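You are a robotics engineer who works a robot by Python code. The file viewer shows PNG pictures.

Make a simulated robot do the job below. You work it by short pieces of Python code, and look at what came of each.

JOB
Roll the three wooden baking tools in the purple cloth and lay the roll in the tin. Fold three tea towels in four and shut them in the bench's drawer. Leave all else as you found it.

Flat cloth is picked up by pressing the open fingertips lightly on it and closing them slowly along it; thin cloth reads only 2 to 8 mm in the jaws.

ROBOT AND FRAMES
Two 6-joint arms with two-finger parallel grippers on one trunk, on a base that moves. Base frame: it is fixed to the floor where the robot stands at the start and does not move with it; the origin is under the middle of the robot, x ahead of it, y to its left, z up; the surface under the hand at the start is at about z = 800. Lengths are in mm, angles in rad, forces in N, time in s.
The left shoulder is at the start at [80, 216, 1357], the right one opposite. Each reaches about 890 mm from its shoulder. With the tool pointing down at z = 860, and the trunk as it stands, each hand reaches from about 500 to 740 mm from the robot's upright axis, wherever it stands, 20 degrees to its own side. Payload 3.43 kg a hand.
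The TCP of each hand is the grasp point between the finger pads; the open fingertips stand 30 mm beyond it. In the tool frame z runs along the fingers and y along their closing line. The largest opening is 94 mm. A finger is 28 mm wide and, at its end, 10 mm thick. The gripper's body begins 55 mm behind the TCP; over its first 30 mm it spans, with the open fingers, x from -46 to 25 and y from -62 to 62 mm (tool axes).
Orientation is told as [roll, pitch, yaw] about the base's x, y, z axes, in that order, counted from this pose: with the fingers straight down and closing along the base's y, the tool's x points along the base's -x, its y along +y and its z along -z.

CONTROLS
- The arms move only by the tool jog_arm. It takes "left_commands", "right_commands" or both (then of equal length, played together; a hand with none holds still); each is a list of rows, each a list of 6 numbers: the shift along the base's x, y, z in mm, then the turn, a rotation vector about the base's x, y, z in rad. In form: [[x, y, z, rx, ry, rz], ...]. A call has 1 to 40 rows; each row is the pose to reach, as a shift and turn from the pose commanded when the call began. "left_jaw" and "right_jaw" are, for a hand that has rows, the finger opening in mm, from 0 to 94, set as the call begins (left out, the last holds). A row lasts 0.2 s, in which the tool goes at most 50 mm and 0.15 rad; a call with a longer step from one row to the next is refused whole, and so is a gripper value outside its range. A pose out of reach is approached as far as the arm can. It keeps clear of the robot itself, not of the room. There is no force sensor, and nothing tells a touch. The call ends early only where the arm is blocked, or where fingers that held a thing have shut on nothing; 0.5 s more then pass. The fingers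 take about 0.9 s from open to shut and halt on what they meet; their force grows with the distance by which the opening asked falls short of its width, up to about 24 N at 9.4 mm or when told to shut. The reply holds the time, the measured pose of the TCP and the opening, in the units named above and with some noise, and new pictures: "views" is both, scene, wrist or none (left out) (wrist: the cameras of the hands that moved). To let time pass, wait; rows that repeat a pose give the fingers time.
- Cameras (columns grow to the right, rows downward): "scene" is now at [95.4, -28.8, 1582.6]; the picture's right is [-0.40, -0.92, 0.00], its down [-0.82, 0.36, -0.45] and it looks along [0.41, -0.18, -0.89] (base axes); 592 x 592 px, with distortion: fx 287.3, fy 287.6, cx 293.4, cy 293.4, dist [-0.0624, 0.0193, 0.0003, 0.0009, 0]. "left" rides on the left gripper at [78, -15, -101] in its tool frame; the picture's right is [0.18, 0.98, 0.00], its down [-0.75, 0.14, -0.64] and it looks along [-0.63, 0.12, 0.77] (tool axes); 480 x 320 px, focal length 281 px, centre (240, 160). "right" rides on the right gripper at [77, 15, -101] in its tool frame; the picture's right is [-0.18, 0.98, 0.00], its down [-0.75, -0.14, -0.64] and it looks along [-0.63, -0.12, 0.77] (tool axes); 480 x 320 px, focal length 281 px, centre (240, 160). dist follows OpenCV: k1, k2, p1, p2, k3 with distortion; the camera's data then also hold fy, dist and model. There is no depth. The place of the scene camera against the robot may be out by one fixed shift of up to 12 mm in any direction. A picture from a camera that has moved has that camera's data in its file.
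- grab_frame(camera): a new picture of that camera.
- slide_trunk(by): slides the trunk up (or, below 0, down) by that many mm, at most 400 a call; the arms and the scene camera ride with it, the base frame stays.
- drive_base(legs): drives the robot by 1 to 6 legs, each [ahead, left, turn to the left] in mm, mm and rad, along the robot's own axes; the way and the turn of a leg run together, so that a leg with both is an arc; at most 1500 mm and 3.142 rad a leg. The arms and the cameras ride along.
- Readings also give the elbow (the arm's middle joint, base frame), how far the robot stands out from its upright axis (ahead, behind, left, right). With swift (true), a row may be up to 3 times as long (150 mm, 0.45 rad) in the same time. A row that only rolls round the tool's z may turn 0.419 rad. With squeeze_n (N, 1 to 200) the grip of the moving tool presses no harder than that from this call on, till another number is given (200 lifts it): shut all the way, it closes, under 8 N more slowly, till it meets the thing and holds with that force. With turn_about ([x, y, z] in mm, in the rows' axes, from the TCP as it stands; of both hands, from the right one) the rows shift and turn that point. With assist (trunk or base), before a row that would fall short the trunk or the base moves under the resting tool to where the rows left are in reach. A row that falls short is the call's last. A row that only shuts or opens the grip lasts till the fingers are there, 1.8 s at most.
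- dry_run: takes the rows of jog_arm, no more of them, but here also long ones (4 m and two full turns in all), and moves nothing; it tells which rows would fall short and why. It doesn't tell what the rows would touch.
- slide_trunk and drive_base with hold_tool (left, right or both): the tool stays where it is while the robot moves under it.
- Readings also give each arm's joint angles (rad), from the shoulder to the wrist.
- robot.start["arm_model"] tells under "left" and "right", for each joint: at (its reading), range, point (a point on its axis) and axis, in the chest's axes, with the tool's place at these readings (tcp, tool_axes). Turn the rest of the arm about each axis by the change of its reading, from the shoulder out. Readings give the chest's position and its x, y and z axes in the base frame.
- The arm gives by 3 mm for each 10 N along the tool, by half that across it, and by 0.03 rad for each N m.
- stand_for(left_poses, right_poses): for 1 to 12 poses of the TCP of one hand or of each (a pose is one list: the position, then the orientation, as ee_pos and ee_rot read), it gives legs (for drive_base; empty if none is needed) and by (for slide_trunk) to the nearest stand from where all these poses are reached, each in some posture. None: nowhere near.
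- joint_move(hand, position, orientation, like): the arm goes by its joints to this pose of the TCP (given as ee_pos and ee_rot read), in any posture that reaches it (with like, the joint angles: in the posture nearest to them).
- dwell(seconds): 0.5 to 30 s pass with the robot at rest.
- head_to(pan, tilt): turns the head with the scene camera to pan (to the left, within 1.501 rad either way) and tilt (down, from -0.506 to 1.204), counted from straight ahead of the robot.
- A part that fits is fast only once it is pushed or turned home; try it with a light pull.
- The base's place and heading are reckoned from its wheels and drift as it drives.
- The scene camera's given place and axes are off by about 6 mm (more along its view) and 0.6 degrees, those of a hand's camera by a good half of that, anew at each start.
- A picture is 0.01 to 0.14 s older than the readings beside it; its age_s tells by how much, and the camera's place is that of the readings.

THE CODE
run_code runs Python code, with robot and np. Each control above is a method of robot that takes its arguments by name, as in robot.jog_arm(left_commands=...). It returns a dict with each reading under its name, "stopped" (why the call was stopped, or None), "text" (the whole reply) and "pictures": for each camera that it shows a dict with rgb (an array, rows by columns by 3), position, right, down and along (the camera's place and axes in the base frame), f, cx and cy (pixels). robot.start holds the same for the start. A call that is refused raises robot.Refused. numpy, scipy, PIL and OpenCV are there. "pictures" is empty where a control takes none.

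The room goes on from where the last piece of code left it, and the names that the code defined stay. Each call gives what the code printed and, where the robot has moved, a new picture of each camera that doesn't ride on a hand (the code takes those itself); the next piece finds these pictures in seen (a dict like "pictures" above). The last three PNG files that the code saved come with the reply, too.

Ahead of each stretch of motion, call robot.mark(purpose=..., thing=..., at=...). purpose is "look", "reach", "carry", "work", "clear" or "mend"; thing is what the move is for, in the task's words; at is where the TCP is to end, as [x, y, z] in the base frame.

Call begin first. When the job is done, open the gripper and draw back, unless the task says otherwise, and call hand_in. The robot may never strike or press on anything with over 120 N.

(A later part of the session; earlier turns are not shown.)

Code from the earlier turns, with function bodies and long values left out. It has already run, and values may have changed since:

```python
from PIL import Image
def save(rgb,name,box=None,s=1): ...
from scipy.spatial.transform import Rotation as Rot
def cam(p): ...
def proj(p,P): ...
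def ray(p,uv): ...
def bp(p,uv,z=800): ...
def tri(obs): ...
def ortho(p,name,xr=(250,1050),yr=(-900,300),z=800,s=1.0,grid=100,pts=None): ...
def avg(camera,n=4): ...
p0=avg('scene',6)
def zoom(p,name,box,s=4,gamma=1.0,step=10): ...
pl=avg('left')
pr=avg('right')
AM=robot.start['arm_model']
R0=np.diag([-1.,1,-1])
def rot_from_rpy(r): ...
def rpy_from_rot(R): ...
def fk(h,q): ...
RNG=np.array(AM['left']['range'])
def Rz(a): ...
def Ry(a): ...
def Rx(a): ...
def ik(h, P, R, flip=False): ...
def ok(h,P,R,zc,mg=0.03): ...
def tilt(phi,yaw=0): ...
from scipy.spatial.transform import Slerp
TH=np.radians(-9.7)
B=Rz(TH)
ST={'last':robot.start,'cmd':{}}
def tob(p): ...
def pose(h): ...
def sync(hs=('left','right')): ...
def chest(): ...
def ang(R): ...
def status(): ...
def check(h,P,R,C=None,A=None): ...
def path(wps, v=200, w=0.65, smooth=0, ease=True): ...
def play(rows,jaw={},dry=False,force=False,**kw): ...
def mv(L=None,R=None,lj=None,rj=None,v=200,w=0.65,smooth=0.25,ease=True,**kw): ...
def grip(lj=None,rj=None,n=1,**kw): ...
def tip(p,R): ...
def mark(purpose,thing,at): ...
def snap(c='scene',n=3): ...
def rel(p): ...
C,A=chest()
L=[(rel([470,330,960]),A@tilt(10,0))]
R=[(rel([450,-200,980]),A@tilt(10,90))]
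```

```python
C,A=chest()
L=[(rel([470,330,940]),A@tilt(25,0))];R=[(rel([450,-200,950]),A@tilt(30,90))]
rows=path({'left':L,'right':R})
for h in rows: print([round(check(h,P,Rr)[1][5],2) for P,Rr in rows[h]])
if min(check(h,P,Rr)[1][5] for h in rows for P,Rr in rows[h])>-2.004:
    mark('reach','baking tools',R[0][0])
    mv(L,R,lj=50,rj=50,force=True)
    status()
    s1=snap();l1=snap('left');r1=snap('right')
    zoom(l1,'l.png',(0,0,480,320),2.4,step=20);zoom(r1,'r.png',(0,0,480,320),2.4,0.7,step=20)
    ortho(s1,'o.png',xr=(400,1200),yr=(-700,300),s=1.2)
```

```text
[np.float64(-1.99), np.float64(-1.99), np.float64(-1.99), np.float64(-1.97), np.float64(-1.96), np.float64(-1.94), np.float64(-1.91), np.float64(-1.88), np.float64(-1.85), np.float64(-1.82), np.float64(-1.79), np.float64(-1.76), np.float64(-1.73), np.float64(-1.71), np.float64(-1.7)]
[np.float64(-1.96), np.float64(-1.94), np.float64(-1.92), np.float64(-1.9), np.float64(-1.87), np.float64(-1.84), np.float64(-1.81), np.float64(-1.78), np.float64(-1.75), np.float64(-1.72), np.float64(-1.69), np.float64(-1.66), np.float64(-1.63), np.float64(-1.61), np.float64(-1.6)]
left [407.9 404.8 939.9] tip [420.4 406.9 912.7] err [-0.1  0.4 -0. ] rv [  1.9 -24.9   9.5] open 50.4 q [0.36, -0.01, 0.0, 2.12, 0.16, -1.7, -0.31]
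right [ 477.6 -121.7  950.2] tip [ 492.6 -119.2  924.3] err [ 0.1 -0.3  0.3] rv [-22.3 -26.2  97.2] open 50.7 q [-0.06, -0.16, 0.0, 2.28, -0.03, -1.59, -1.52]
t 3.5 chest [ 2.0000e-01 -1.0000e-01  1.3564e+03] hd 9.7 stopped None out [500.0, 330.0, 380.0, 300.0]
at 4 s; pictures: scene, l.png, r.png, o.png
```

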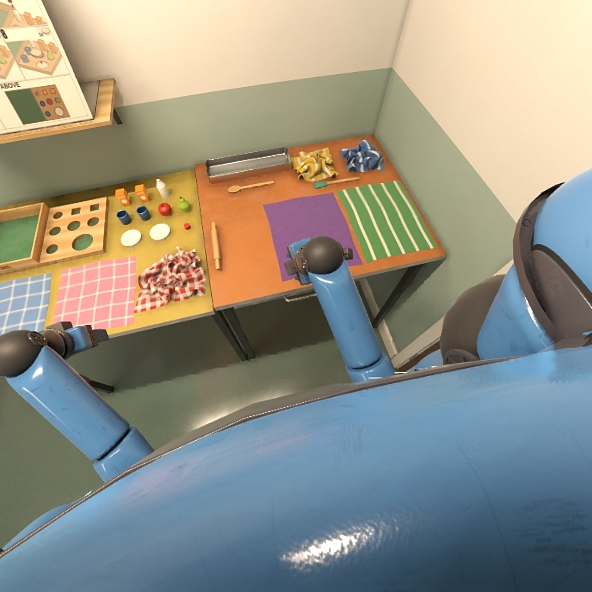

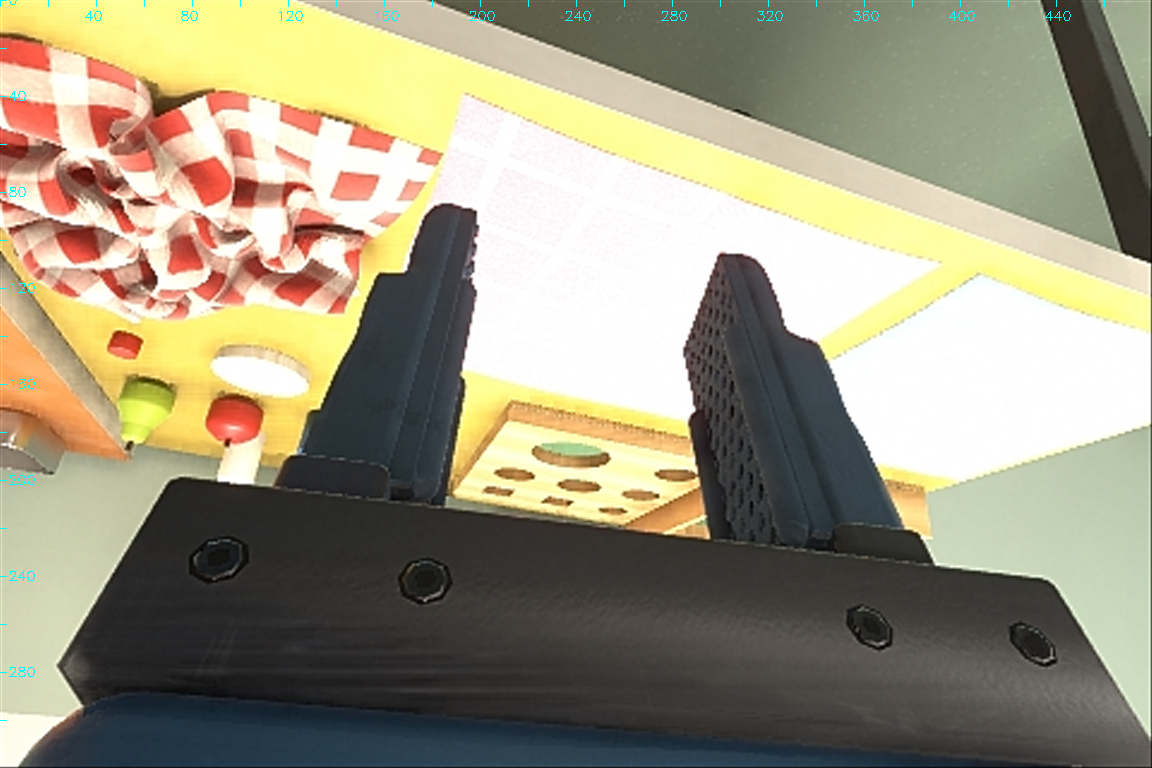

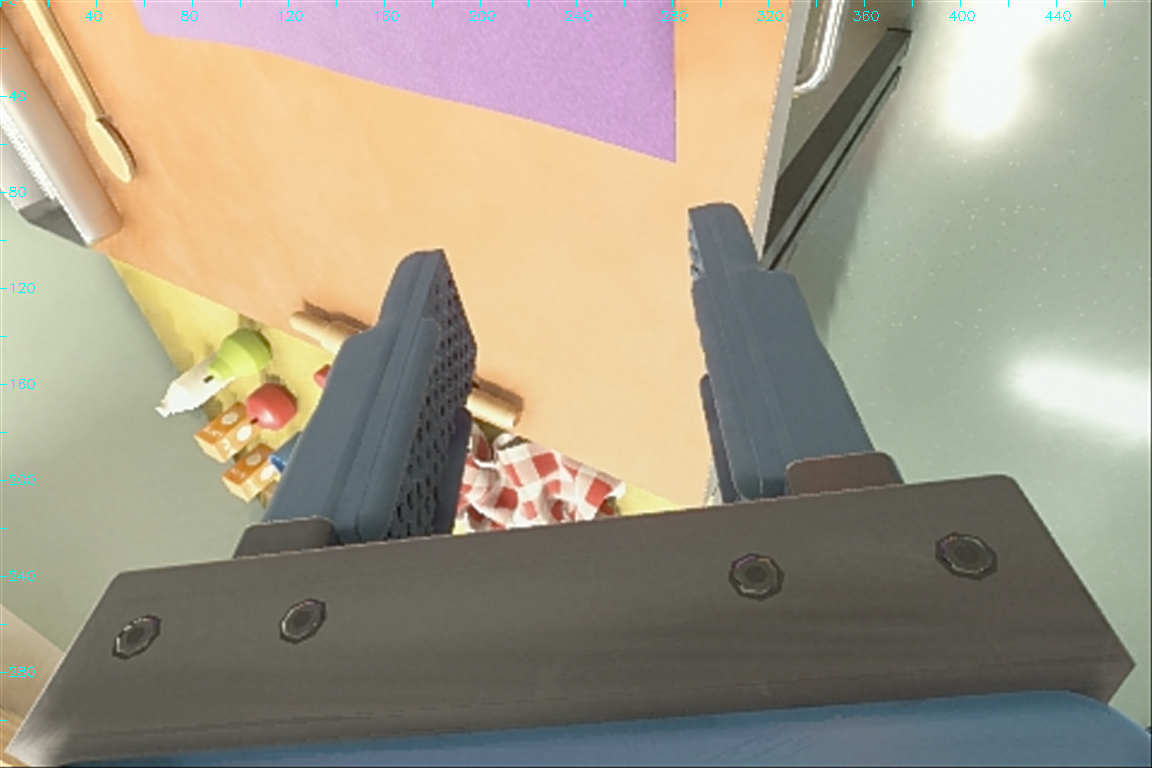

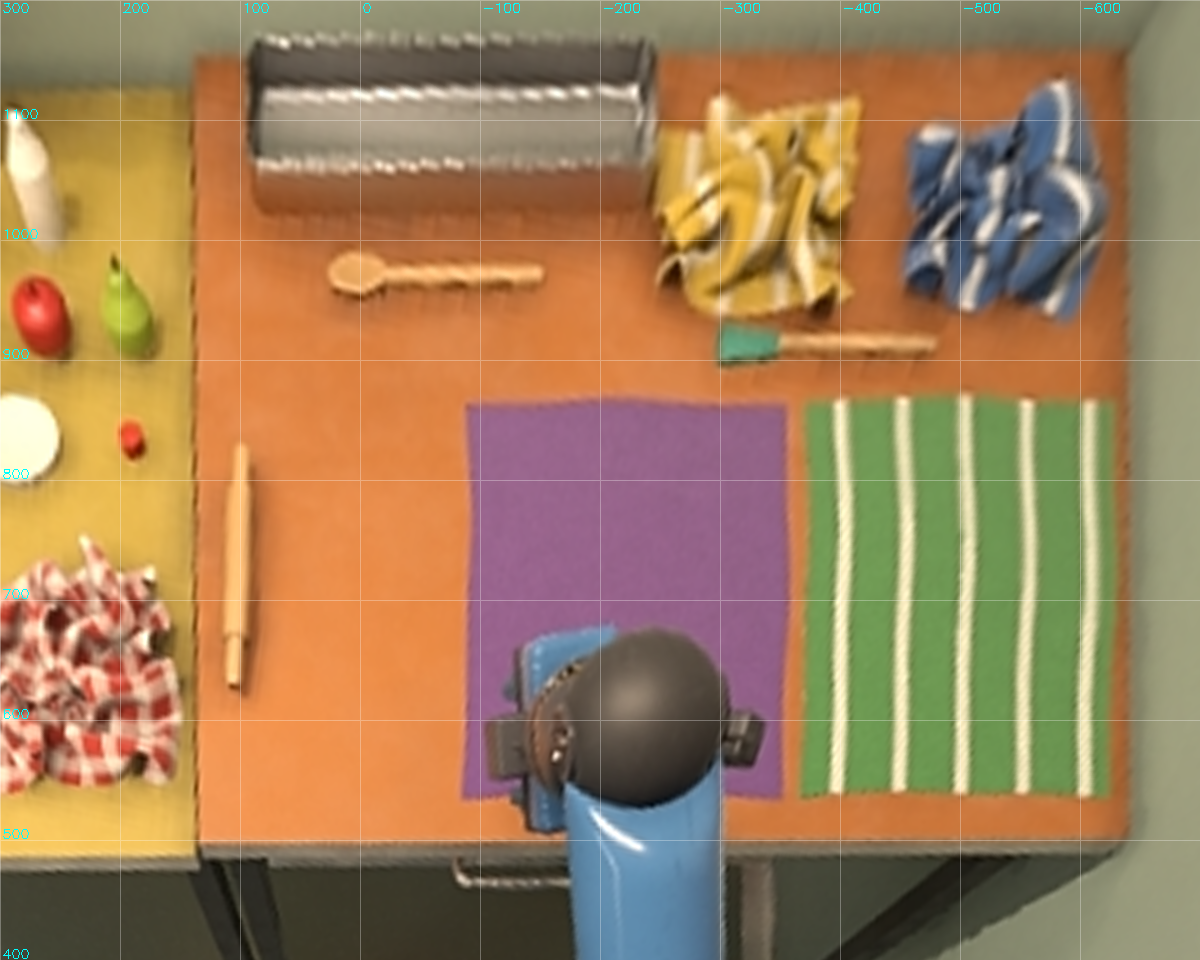

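```python
np.set_printoptions(suppress=True,precision=1,linewidth=150)
PL0,PR0,S0=tob(pl),tob(pr),tob(p0)
print('purple corner',tri([(PL0,(74,77.5)),(r1,(281.2,67.3))]))
print('pin near end',tri([(PL0,(245,206)),(r1,(214,173))]))
print('handle left bend',tri([(PL0,(99,9)),(r1,(343,32)),(PR0,(478,56))]))
for z in(800,):
    print(bp(r1,[(281.2,67.3),(61,13.5)],z),bp(r1,[(53,75),(12,0),(122,133),(214,173)],808))
print('tin corner',bp(r1,[(49,93)],800))
print('leg foot',bp(r1,[(370,12),(379,13)],0), bp(S0,[(243,360),(254,357.5),(374,327)],0))
for z in(150,250,400,750,1357):
    print(z,bp(p0,[(215,421),(250,404),(300,393),(335,385),(360,382)],z)[:,:2].round().tolist())
zoom(s1,'a.png',(180,270,460,440),4.5,0.6)
```

```text
purple corner (array([522.1, -84.1, 797.6]), [0.8, 0.8])
pin near end (array([614.8, 102.4, 805.4]), [0.3, 0.3])
handle left bend (array([489.7, -94.7, 720.9]), [0.8, 2.8, 2.9])
[[520.3 -85.7 800. ]
 [839.6 -93.  800. ]] [[ 932.    13.7  808. ]
 [ 932.1 -101.7  808. ]
 [ 803.2   92.9  808. ]
 [ 612.2   98.4  808. ]]
tin corner [[1004.4   72.7  800. ]]
leg foot [[555.6  97.2   0. ]
 [528.7  96.8   0. ]] [[ 544.2  164.7    0. ]
 [ 543.4  102.6    0. ]
 [ 549.1 -612.     0. ]]
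150 [[302.0, 277.0], [308.0, 101.0], [260.0, -135.0], [225.0, -306.0], [188.0, -424.0]]
250 [[288.0, 255.0], [294.0, 92.0], [248.0, -128.0], [216.0, -286.0], [181.0, -396.0]]
400 [[266.0, 223.0], [271.0, 79.0], [231.0, -117.0], [202.0, -257.0], [171.0, -355.0]]
750 [[216.0, 149.0], [219.0, 47.0], [191.0, -91.0], [171.0, -190.0], [149.0, -258.0]]
1357 [[128.0, 19.0], [129.0, -8.0], [121.0, -46.0], [116.0, -72.0], [110.0, -91.0]]
at 4 s; pictures: a.png
```

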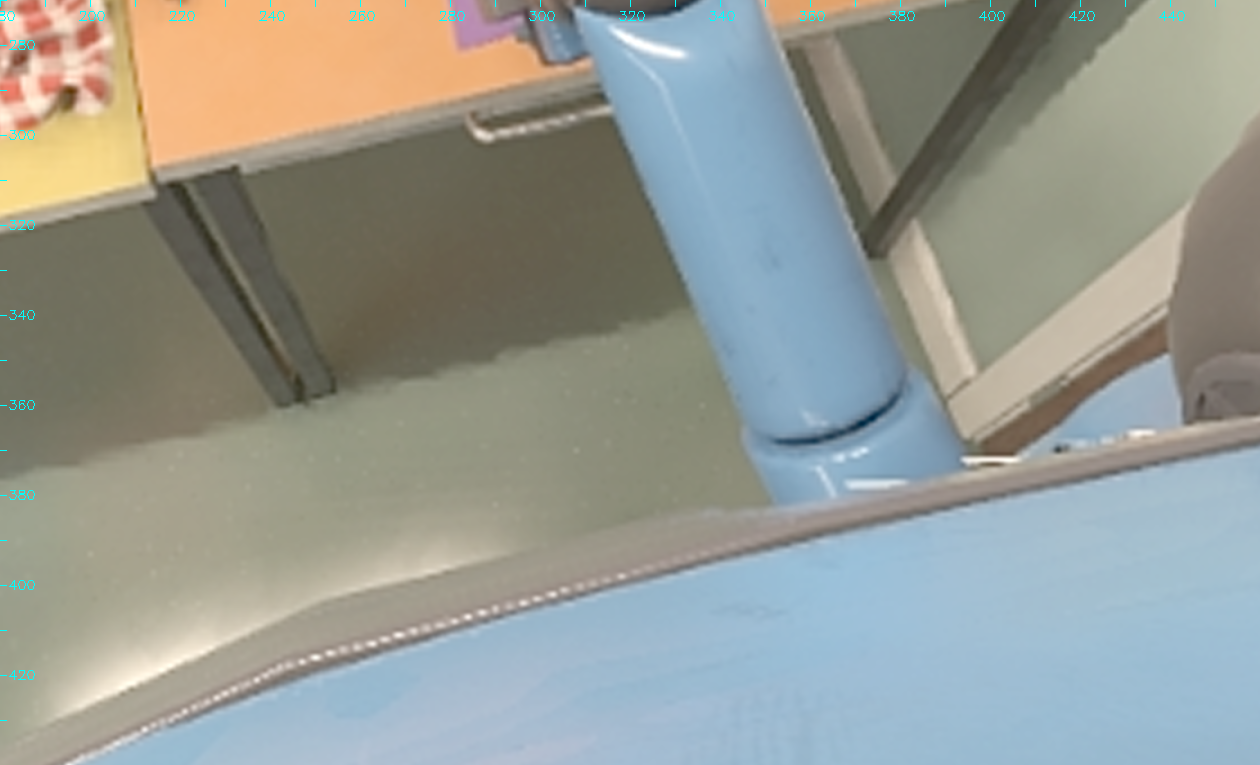

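```python
def drive_to(pts,**kw):
    C,A=chest();c=C[:2].copy();hd=np.arctan2(A[1,0],A[0,0]);legs=[]
    for u,v,h in pts:
        th=h-hd;D=np.array([u,v])-c
        d=Rz(-(hd+th/2))[:2,:2]@D/np.sinc(th/2/np.pi)
        legs.append([float(d[0]),float(d[1]),float(th)]);c=np.array([u,v]);hd=h
    r=robot.drive_base(legs=legs,**kw);ST['last']=r;sync();return r
def trunk(zc,**kw):
    r=robot.slide_trunk(by=float(zc-chest()[0][2]),**kw);ST['last']=r;sync();return r
def head(p,t):
    r=robot.head_to(pan=p,tilt=t);ST['last']=r;return r
mark('reach','rolling pin',(700,76,940))
drive_to([(120,-254,0),(230,-254,0)])
head(0.0,0.98)
status()
s2=snap();l2=snap('left');r2=snap('right')
zoom(l2,'l.png',(0,0,480,320),2.4,step=20);zoom(r2,'r.png',(0,0,480,320),2.4,step=20)
ortho(s2,'o.png',xr=(400,1200),yr=(-700,300),z=798,s=1.2)
```

```text
left [696.7  81.3 940.2] tip [709.3  81.4 913. ] err [-0.4  0.2  0.2] rv [  0.1 -24.9   0.5] open 50.4 q [0.36, -0.01, 0.0, 2.12, 0.15, -1.7, -0.31]
right [ 682.  -448.9  950. ] tip [ 697.  -448.7  924. ] err [-0.5  0.2  0.2] rv [-23.4 -23.8  88.2] open 50.7 q [-0.06, -0.16, 0.0, 2.28, -0.03, -1.6, -1.52]
t 8.5 chest [ 229.9 -253.1 1356.4] hd 0.53 stopped None out [500.0, 380.0, 380.0, 380.0]
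at 8 s; pictures: scene, l.png, r.png, o.png
```

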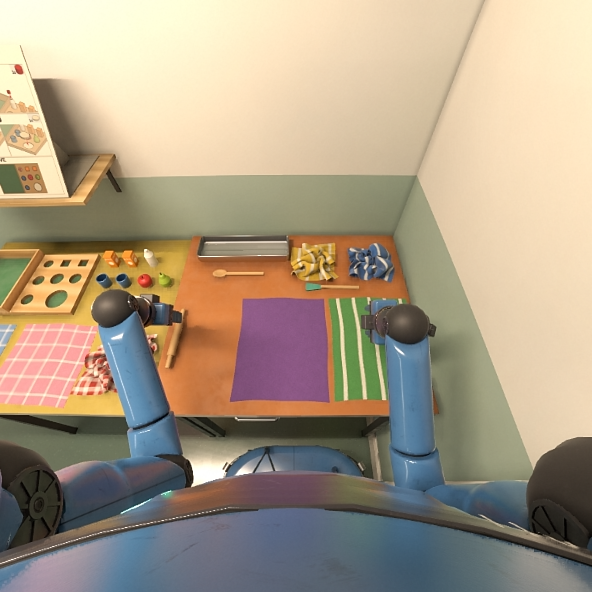

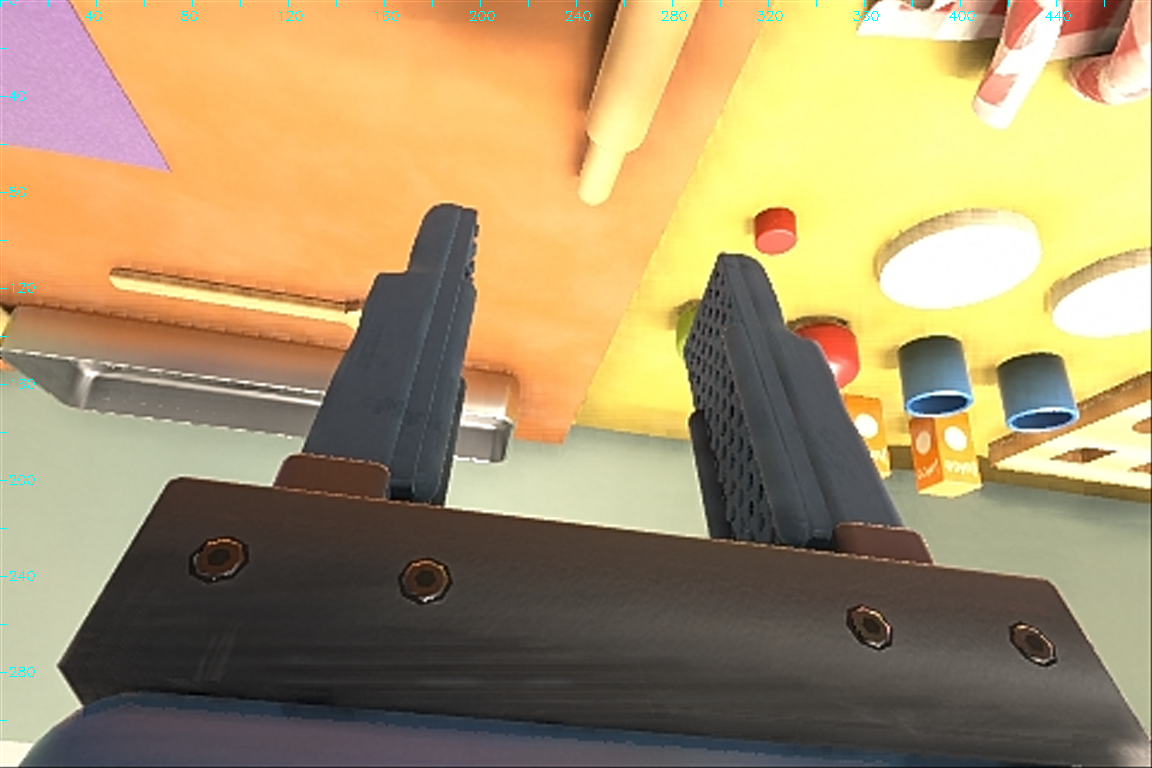

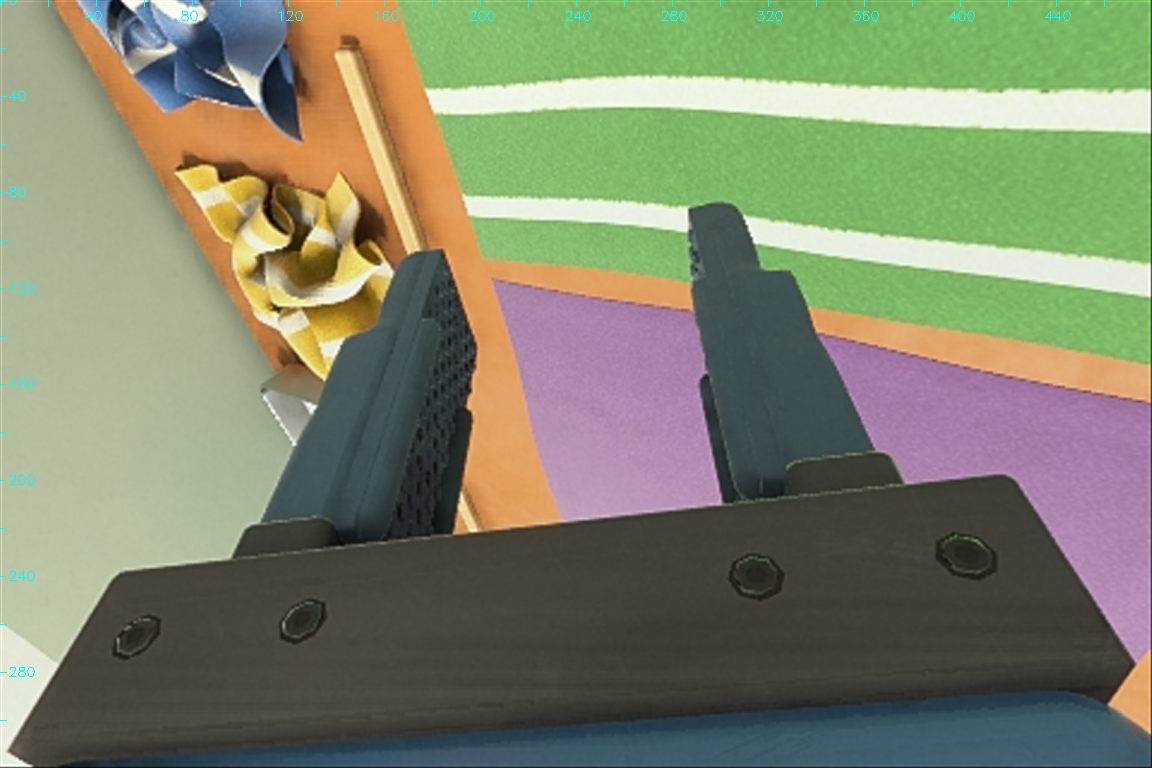

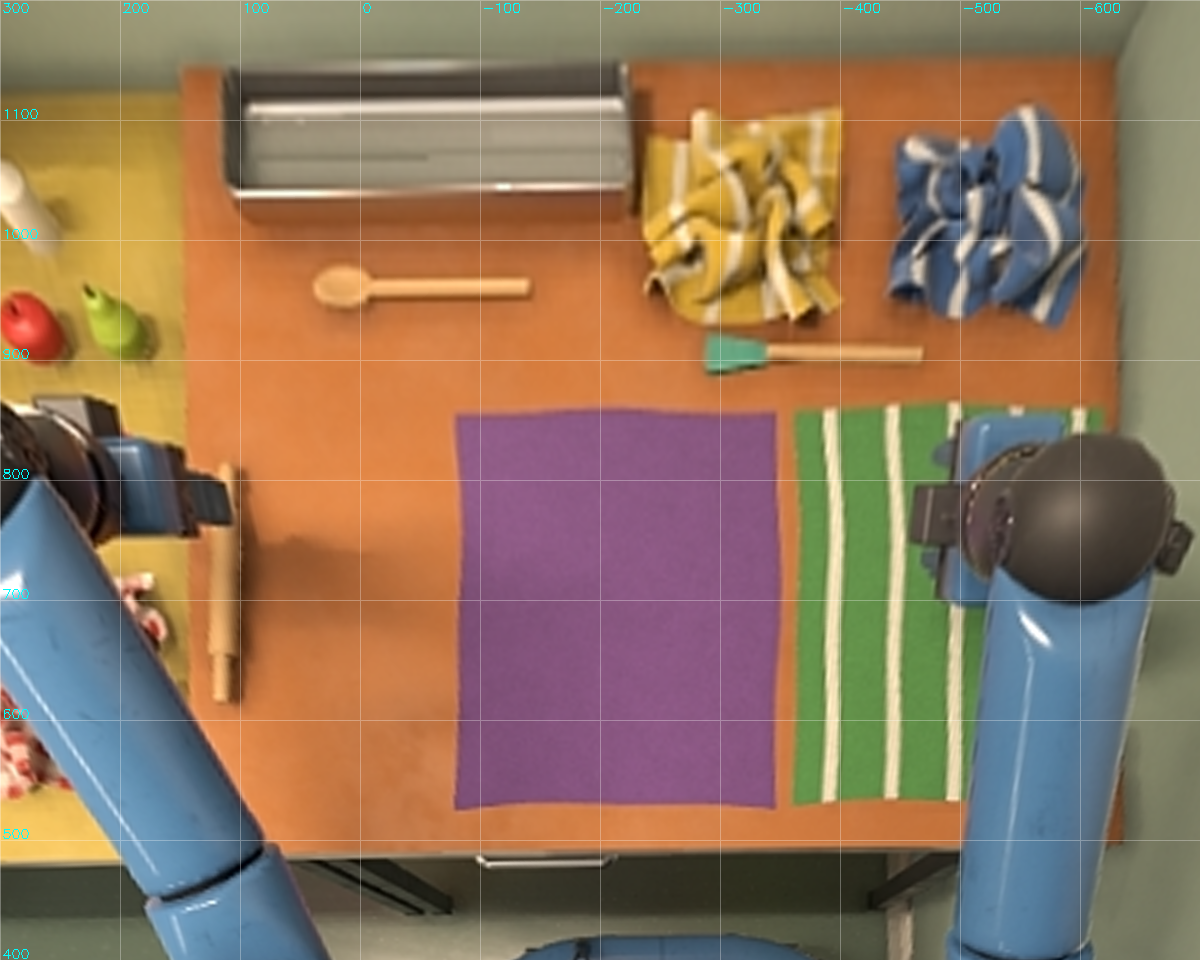

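```python
print('L: purple FL',bp(l2,[(71,71)],799),'spoon end,neck',bp(l2,[(46,116),(146,131.5)],806),'pin end',bp(l2,[(246.5,81),(257,57),(274,0)],809))
print('R: purple FR',bp(r2,[(205.5,116),(479,168)],799),'green FL',bp(r2,[(200.5,108)],799),'spat',bp(r2,[(144,21),(173,103)],806))
print('L tin',bp(l2,[(215,156),(10,127)],798))
print('pin w',bp(l2,[(245,55),(268,59),(257,0),(291,0),(241.5,75),(256,76)],809))
zoom(s2,'a.png',(150,225,420,425),5)
ortho(l2,'l.png',xr=(700,1100),yr=(-250,200),z=805,s=2,grid=50)
ortho(r2,'r.png',xr=(700,1150),yr=(-600,-150),z=805,s=2,grid=50)
```

```text
L: purple FL [[844.9 -85.9 799. ]] spoon end,neck [[ 939.8 -147.6  806. ]
 [ 940.3  -17.5  806. ]] pin end [[799.6  97.3 809. ]
 [766.6 100.2 809. ]
 [711.7  99.7 809. ]]
R: purple FR [[ 841.5 -348.4  799. ]
 [ 561.1 -341.5  799. ]] green FL [[ 845.9 -359.6  799. ]] spat [[ 881.5 -466.1  806. ]
 [ 884.1 -366.1  806. ]]
L tin [[1002.5   84.5  798. ]
 [1006.3 -228.9  798. ]]
pin w [[767.   89.4 809. ]
 [766.5 110.3 809. ]
 [714.5  87.9 809. ]
 [709.  111.4 809. ]
 [792.6  91.  809. ]
 [790.3 104.8 809. ]]
at 8 s; pictures: a.png, l.png, r.png
```

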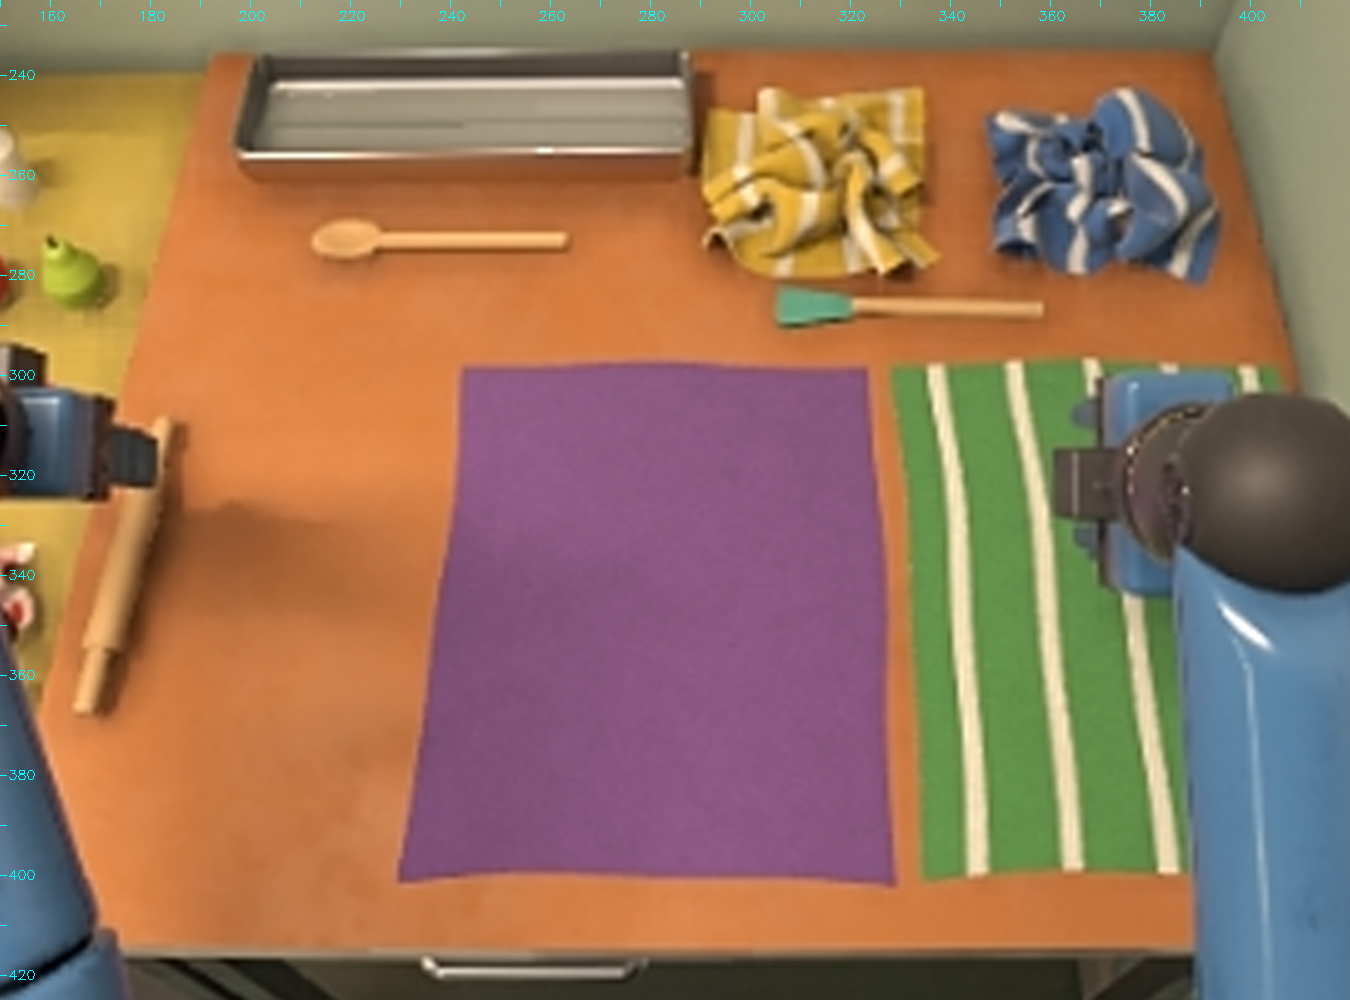

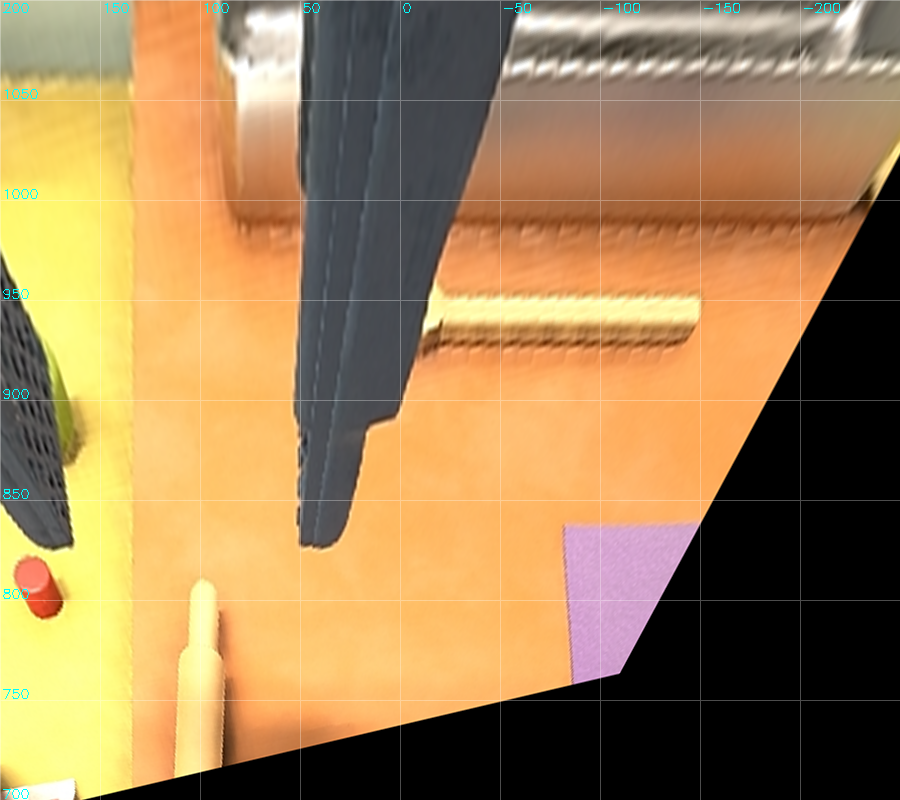

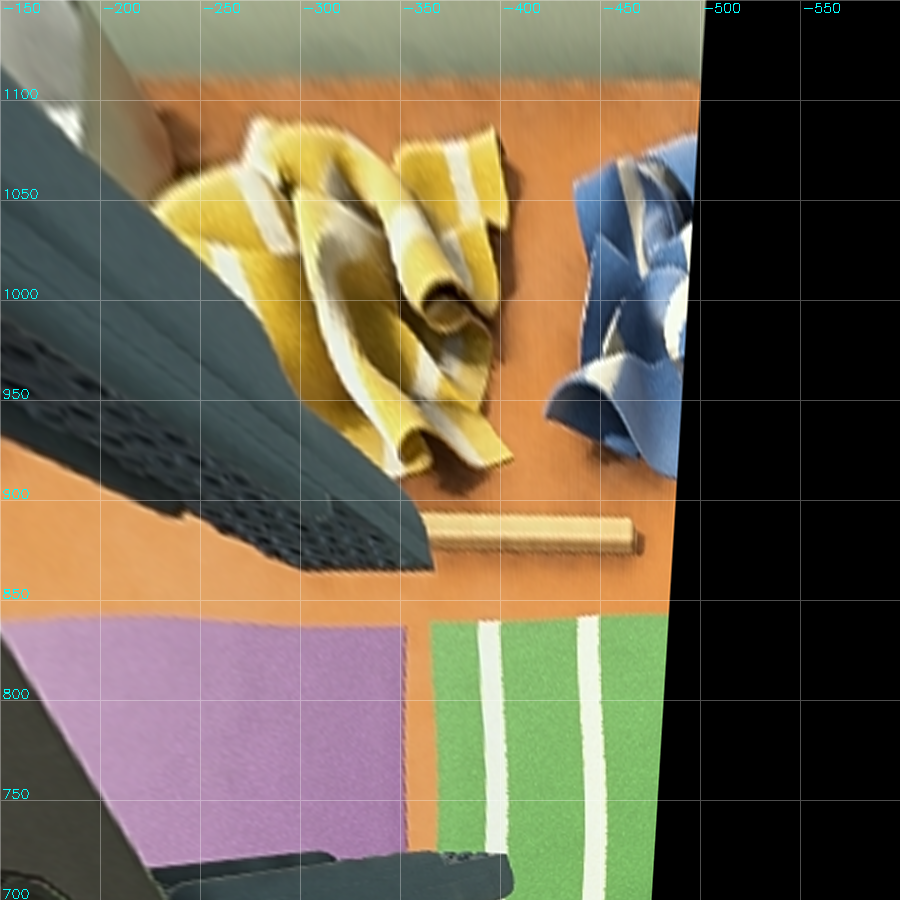

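```python
from scipy.optimize import least_squares
V={'S0':(S0,'scene',0),'s1':(s1,'scene',0),'PL0':(PL0,'left',0),'PR0':(PR0,'right',0),'r1':(r1,'right',0),'l1':(l1,'left',0),'s2':(s2,'scene',1),'l2':(l2,'left',1),'r2':(r2,'right',1)}
OB={'pNL':{'S0':(281.8,281),'PL0':(74,77.5),'r1':(281.2,67.3),'s2':(229.5,401.8)},
'pNR':{'PR0':(200.5,131),'s2':(329.2,402.3)},
'pFL':{'S0':(262.5,205),'r1':(61,13.5),'l2':(71,71),'s2':(242.3,298.5)},
'pFR':{'S0':(332.3,191.8),'r2':(205.5,116),'s2':(323.4,298.7)},
'gNL':{'PR0':(184,132.8),'s2':(334.3,401.3)},
'gFL':{'S0':(336.5,190.3),'r2':(200.5,108),'s2':(327.8,298.2)},
'bFL':{'PL0':(324,122),'s1':(212,307),'r1':(291,209)},
'bBL':{'S0':(194.3,164.5),'l2':(233.5,184),'s2':(192.3,235.5)},
'bBR':{'S0':(373.5,134.3),'s2':(392.5,235.3)}}
def corr(p,c,x):
    q=dict(p);R=np.array([p['right'],p['down'],p['along']]).T
    R2=R@Rot.from_rotvec(x[3:6]).as_matrix()
    q['position']=p['position']+R@x[:3];q['right'],q['down'],q['along']=R2.T
    return q
CI={'scene':0,'left':6,'right':12}
def view(k,x):
    p,c,st=V[k];q=corr(p,c,x[CI[c]:CI[c]+6])
    if st==0:
        D=Rz(x[20]);q['position']=D@q['position']+[x[18],x[19],0]
        for a in('right','down','along'): q[a]=D@q[a]
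    return q
names=list(OB)
def res(x):
    r=[]
    for i,n in enumerate(names):
        P=[x[22+2*i],x[23+2*i],x[21]+(0 if n[0]=='b' else 1.5)]
        for k,uv in OB[n].items(): r+=list((proj(view(k,x),P)[0]-uv)/0.6)
    pri=np.r_[[7,7,8,.008,.008,.008],[2,2,2,.005,.005,.005]*2,[5,5,.008]]
    return np.r_[r,x[:21]/pri,(x[21]-800)/8]
x0=np.r_[np.zeros(21),799,np.concatenate([bp(V[list(OB[n])[0]][0],[list(OB[n].values())[0]])[0,:2] for n in names])]
so=least_squares(res,x0,x_scale='jac');X=so.x
cov=np.linalg.inv(so.jac.T@so.jac)
with np.printoptions(precision=3): print(X[:22]);print(np.sqrt(np.diag(cov))[:22]);print(so.cost)
for i,n in enumerate(names): print(n,X[22+2*i:24+2*i])
CAL={c:X[CI[c]:CI[c]+6] for c in CI}
def snap(c='scene',n=3): return corr(tob(avg(c,n)),c,CAL[c])
ZT=X[21]
s2c,l2c,r2c=view('s2',X),view('l2',X),view('r2',X)
print('spoon',bp(s2c,[(212.3,273),(226,273),(263.5,273)],ZT+8),bp(l2c,[(46,116),(146,131.5)],ZT+8))
print('spat',bp(s2c,[(305.3,286.3),(320,286),(358.5,287)],ZT+8),bp(r2c,[(144,21),(173,103)],ZT+8))
print('pin',bp(s2c,[(167,367),(182.5,309)],ZT+11),bp(l2c,[(246.5,81),(257,57),(274,0)],ZT+11))
print('tin rim',tri([(s2c,(197.3,256)),(l2c,(215,172))]),tri([(s2c,(202,235.5)),(l2c,(208,192))]),tri([(s2c,(286.5,235.3)),(l2c,(33,170))]))
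```

```text
[ -0.527   4.887  18.863  -0.005   0.003   0.005  -1.542  -0.861   0.747  -0.002  -0.001   0.006  -0.977  -0.807  -2.233  -0.008   0.002   0.003
   1.424   1.501   0.003 797.149]
[4.187 3.758 3.446 0.004 0.005 0.003 1.472 1.334 1.57  0.004 0.004 0.004 1.262 1.397 1.482 0.004 0.004 0.003 1.663 2.421 0.003 2.031]
19.39815824878758
pNL [522.9 -81.2]
pNR [ 523.9 -345.1]
pFL [843.8 -86.6]
pFR [ 842.9 -345.9]
gNL [ 525.5 -358.6]
gFL [ 846.2 -358.7]
bFL [491.  133.8]
bBL [1125.  133.]
bBR [1128.9 -623.8]
spoon [[ 941.6   25.5  805.1]
 [ 941.6  -21.4  805.1]
 [ 941.7 -148.8  805.1]] [[ 938.6 -148.5  805.1]
 [ 940.7  -19.3  805.1]]
spat [[ 887.3 -288.8  805.1]
 [ 888.6 -336.9  805.1]
 [ 885.1 -462.9  805.1]] [[ 883.1 -465.2  805.1]
 [ 886.2 -363.7  805.1]]
pin [[611.3  99.9 808.1]
 [797.9  95.9 808.1]] [[800.9  96.1 808.1]
 [767.8  99.1 808.1]
 [712.8  98.7 808.1]]
tin rim (array([1000.4,   84.2,  826.2]), [1.6, 1.6]) (array([1092.4,   81.7,  831.5]), [0.3, 0.3]) (array([1092.7, -224.6,  831. ]), [0.4, 0.4])
at 8 s; pictures: none, as the robot has not moved
```

```python
def T3(phi,yaw,lean=0): return Ry(-np.radians(phi))@Rx(np.radians(lean))@Rz(np.radians(yaw))@R0
def okw(h,p,R,zc,C=None):
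    C0,A=chest();C=np.array([C0[0],C0[1],zc]) if C is None else C
    P=tip(p,R)[0];m,q=check(h,P,R,C,A)
    if m: return False
    return ik(h,A.T@(P-C),A.T@R)[1]<681
def phis(h,p,yaw,zc,lean=0):
    a=[f for f in range(-45,100,1) if okw(h,p,T3(f,yaw,lean),zc)]
    if not a: return None
    seg=[[a[0],a[0]]]
    for f in a[1:]:
        if f==seg[-1][1]+1: seg[-1][1]=f
        else: seg.append([f,f])
    return seg
for zc in(1240,1270,1300,1357,1400):
    print(zc,'spoon',phis('left',(941,-62,801),-90,zc),'spat',phis('right',(885,-385,801),90,zc),'layL',phis('left',(750,-215,803),-90,zc),'layR',phis('right',(725,-215,803),-90,zc),phis('right',(725,-215,850),-90,zc),'pin',phis('left',(705,99,801),0,zc),'flap',phis('left',(830,-105,798),-90,zc))
for zc in(1357,1400,1430,1460):
    for u in(700,738):
        print(zc,u,[phis('left',(u,-180,z),-90,zc,-15) for z in(800,830,850)])
print(T3(0,-90,-15))
```

```text
1240 spoon [[-3, 91]] spat [[-16, 99]] layL [[6, 99]] layR [[5, 79], [91, 99]] [[16, 86], [97, 99]] pin [[10, 99]] flap [[-28, -27], [-5, 99]]
1270 spoon [[-1, 88]] spat [[-14, 99]] layL [[-2, 99]] layR [[-4, 75], [87, 99]] [[9, 82], [93, 99]] pin [[4, 99]] flap [[-25, 99]]
1300 spoon [[2, 84]] spat [[-11, 99]] layL [[-36, -33], [-13, 99]] layR [[-36, -30], [-18, 71], [82, 99]] [[2, 77], [89, 99]] pin [[-4, 99]] flap [[-23, 99]]
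1357 spoon [[9, 77]] spat [[-5, 96]] layL [[-29, 99]] layR [[-29, 64], [74, 99]] [[-35, 70], [81, 99]] pin [[-40, -32], [-27, 99]] flap [[-16, 98]]
1400 spoon [[16, 70]] spat [[1, 86]] layL [[-23, 96]] layR [[-22, 58], [68, 92]] [[-29, 64], [75, 99]] pin [[-34, 99]] flap [[-10, 92]]
1357 700 [[[-43, 95]], [[-18, 98]], [[-12, 99]]]
1357 738 [[[-35, 86]], [[-40, 89]], [[-42, -41], [-18, 91]]]
1400 700 [[[-37, 90]], [[-41, 94]], [[-44, -37], [-32, 96]]]
1400 738 [[[-29, 80]], [[-34, 84]], [[-36, 87]]]
1430 700 [[[-32, 86]], [[-37, 90]], [[-40, 93]]]
1430 738 [[[-24, 75]], [[-29, 80]], [[-32, 83]]]
1460 700 [[[-27, 81]], [[-32, 86]], [[-35, 89]]]
1460 738 [[[-19, 68]], [[-24, 75]], [[-28, 78]]]
[[-0.   1.   0. ]
 [ 1.   0.  -0.3]
 [-0.3 -0.  -1. ]]
at 8 s; pictures: none, as the robot has not moved
```

```python
TL=T3(5,90);TR=T3(2,90)
mark('reach','spoon and spatula',(938,-65,875))
mv([tip((941,-65,903),TL)],[tip((885,-385,903),TR)],lj=32,rj=30,v=220,w=0.7)
trunk(1300)
status()
l3=snap('left');r3=snap('right')
ortho(l3,'l.png',xr=(860,1040),yr=(-130,80),z=808,s=4,grid=20)
ortho(r3,'r.png',xr=(800,980),yr=(-450,-240),z=808,s=4,grid=20)
Image.fromarray(np.vstack([l3['rgb'],r3['rgb']])).resize((960,1280),Image.BICUBIC).save('a.png')
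```

```text
left [937.7 -64.8 877.2] tip [940.3 -64.7 847.3] err [0. 0. 0.] rv [-3.7 -4.1 89.9] open 32.2 q [-0.06, 0.83, 0.0, 0.85, -0.01, -1.59, 1.62]
right [ 883.7 -385.   877.7] tip [ 884.8 -385.   847.7] err [0. 0. 0.] rv [-1.7 -1.7 90. ] open 29.7 q [-0.14, 0.67, 0.0, 1.16, -0.0, -1.79, -1.43]
t 12.8 chest [ 230.  -253.2 1300.3] hd 0.53 stopped None out [750.0, 380.0, 370.0, 380.0]
at 13 s; pictures: scene, l.png, r.png, a.png
```

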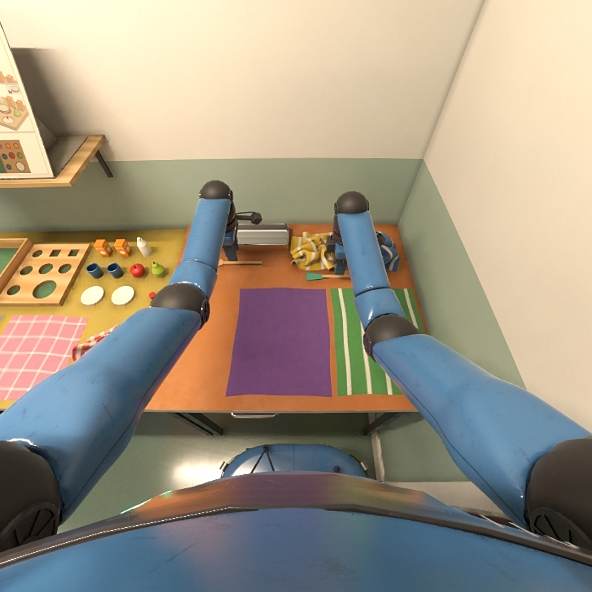

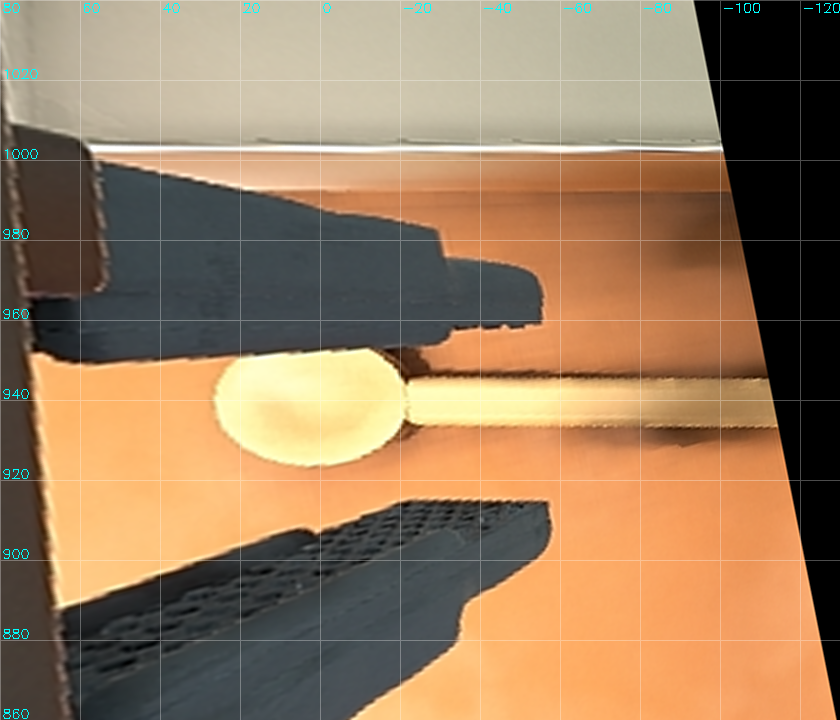

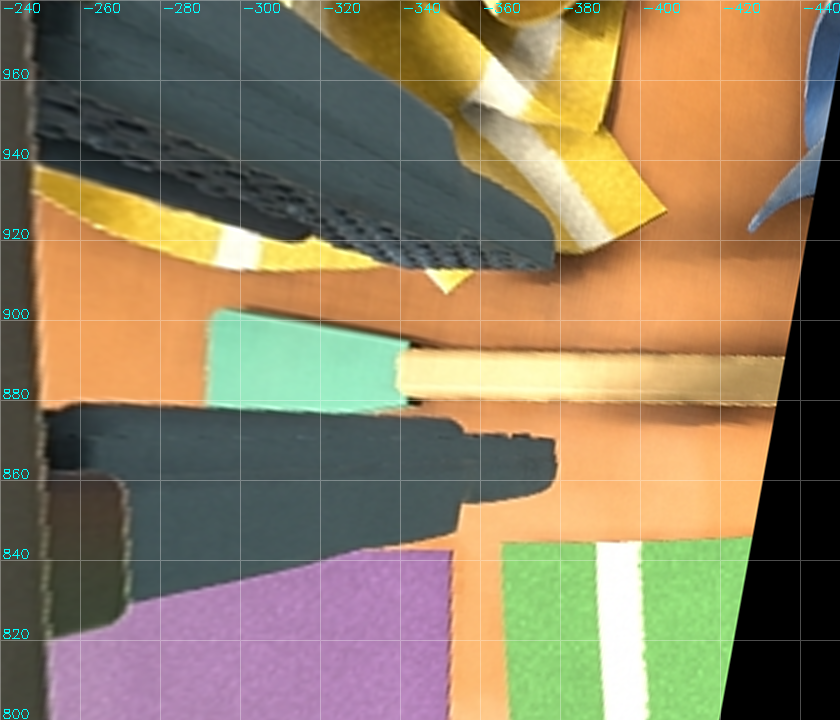

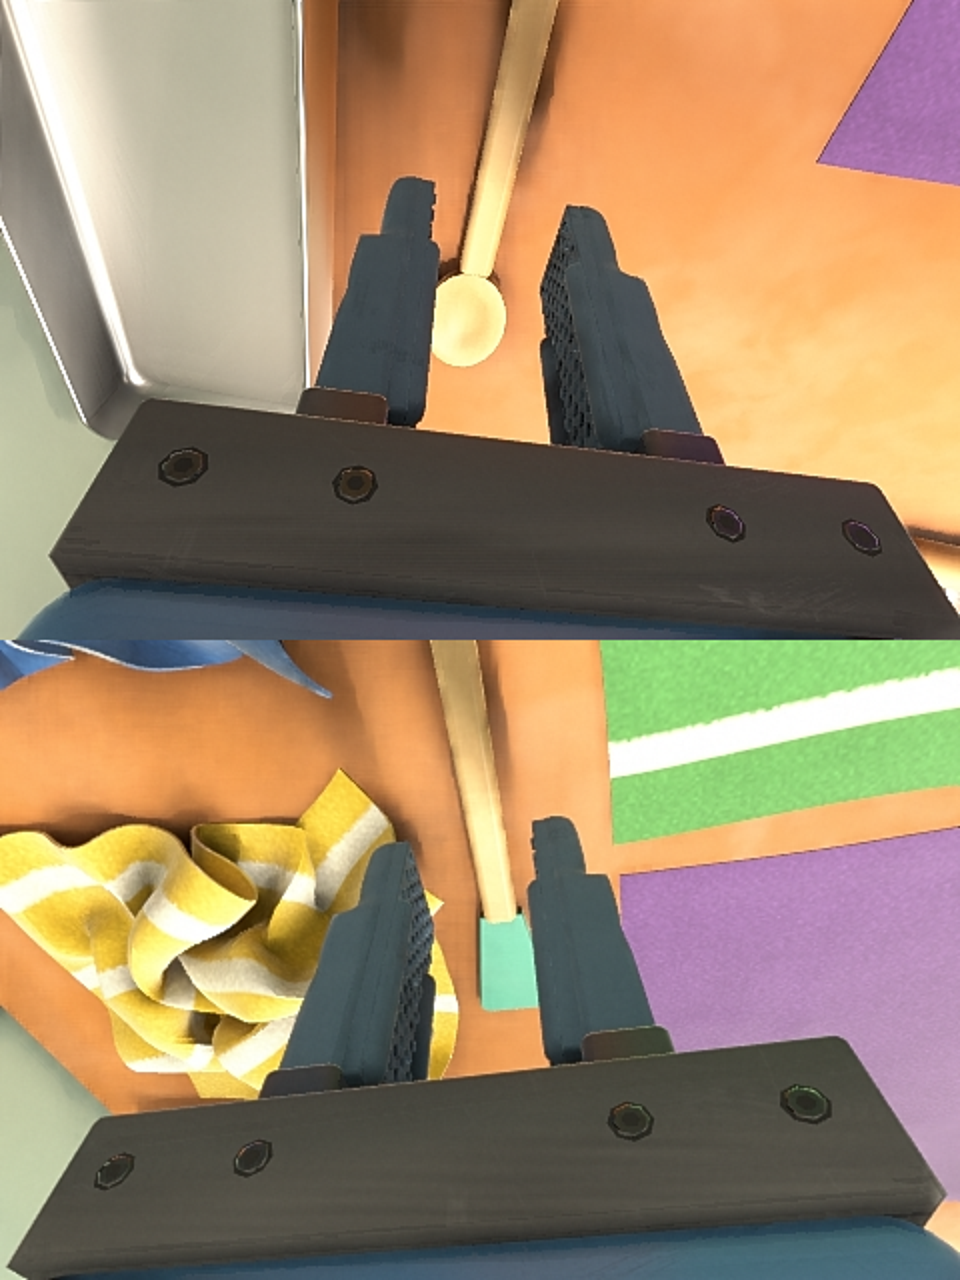

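```python
mark('reach','spoon and spatula',(937,-62,832))
mv([tip((939.5,-62,802.5),TL)],[tip((885.5,-379,801.5),TR)],v=110)
status()
grip(0,0,squeeze_n=15)
status()
l3=snap('left',1);r3=snap('right',1)
Image.fromarray(np.vstack([l3['rgb'],r3['rgb']])).resize((720,960),Image.BICUBIC).save('a.png')
```

```text
left [936.3 -62.1 832.1] tip [938.9 -62.3 802.2] err [-0.6 -0.1 -0.3] rv [-4.1 -3.7 89.9] open 32.2 q [-0.05, 0.84, 0.0, 0.68, 0.0, -1.44, 1.61]
right [ 884.  -379.1  830.6] tip [ 885.1 -379.1  800.6] err [-0.4 -0.1 -0.9] rv [-1.6 -1.6 89.9] open 29.4 q [-0.15, 0.66, 0.0, 1.02, -0.0, -1.65, -1.41]
t 14.0 chest [ 229.8 -253.1 1300.3] hd 0.53 stopped None out [750.0, 380.0, 370.0, 380.0]
left [936.3 -62.1 832.3] tip [938.8 -62.3 802.4] err [-0.6 -0.1 -0.1] rv [-4.1 -3.6 89.9] open 11.2 q [-0.05, 0.85, 0.0, 0.68, 0.0, -1.44, 1.61]
right [ 884.  -379.2  830.9] tip [ 885.  -379.2  800.9] err [-0.4 -0.2 -0.6] rv [-1.4 -1.4 89.9] open 11.2 q [-0.15, 0.66, 0.0, 1.01, -0.0, -1.65, -1.41]
t 15.6 chest [ 229.8 -253.1 1300.3] hd 0.53 stopped None out [750.0, 380.0, 370.0, 380.0]
at 16 s; pictures: scene, a.png
```

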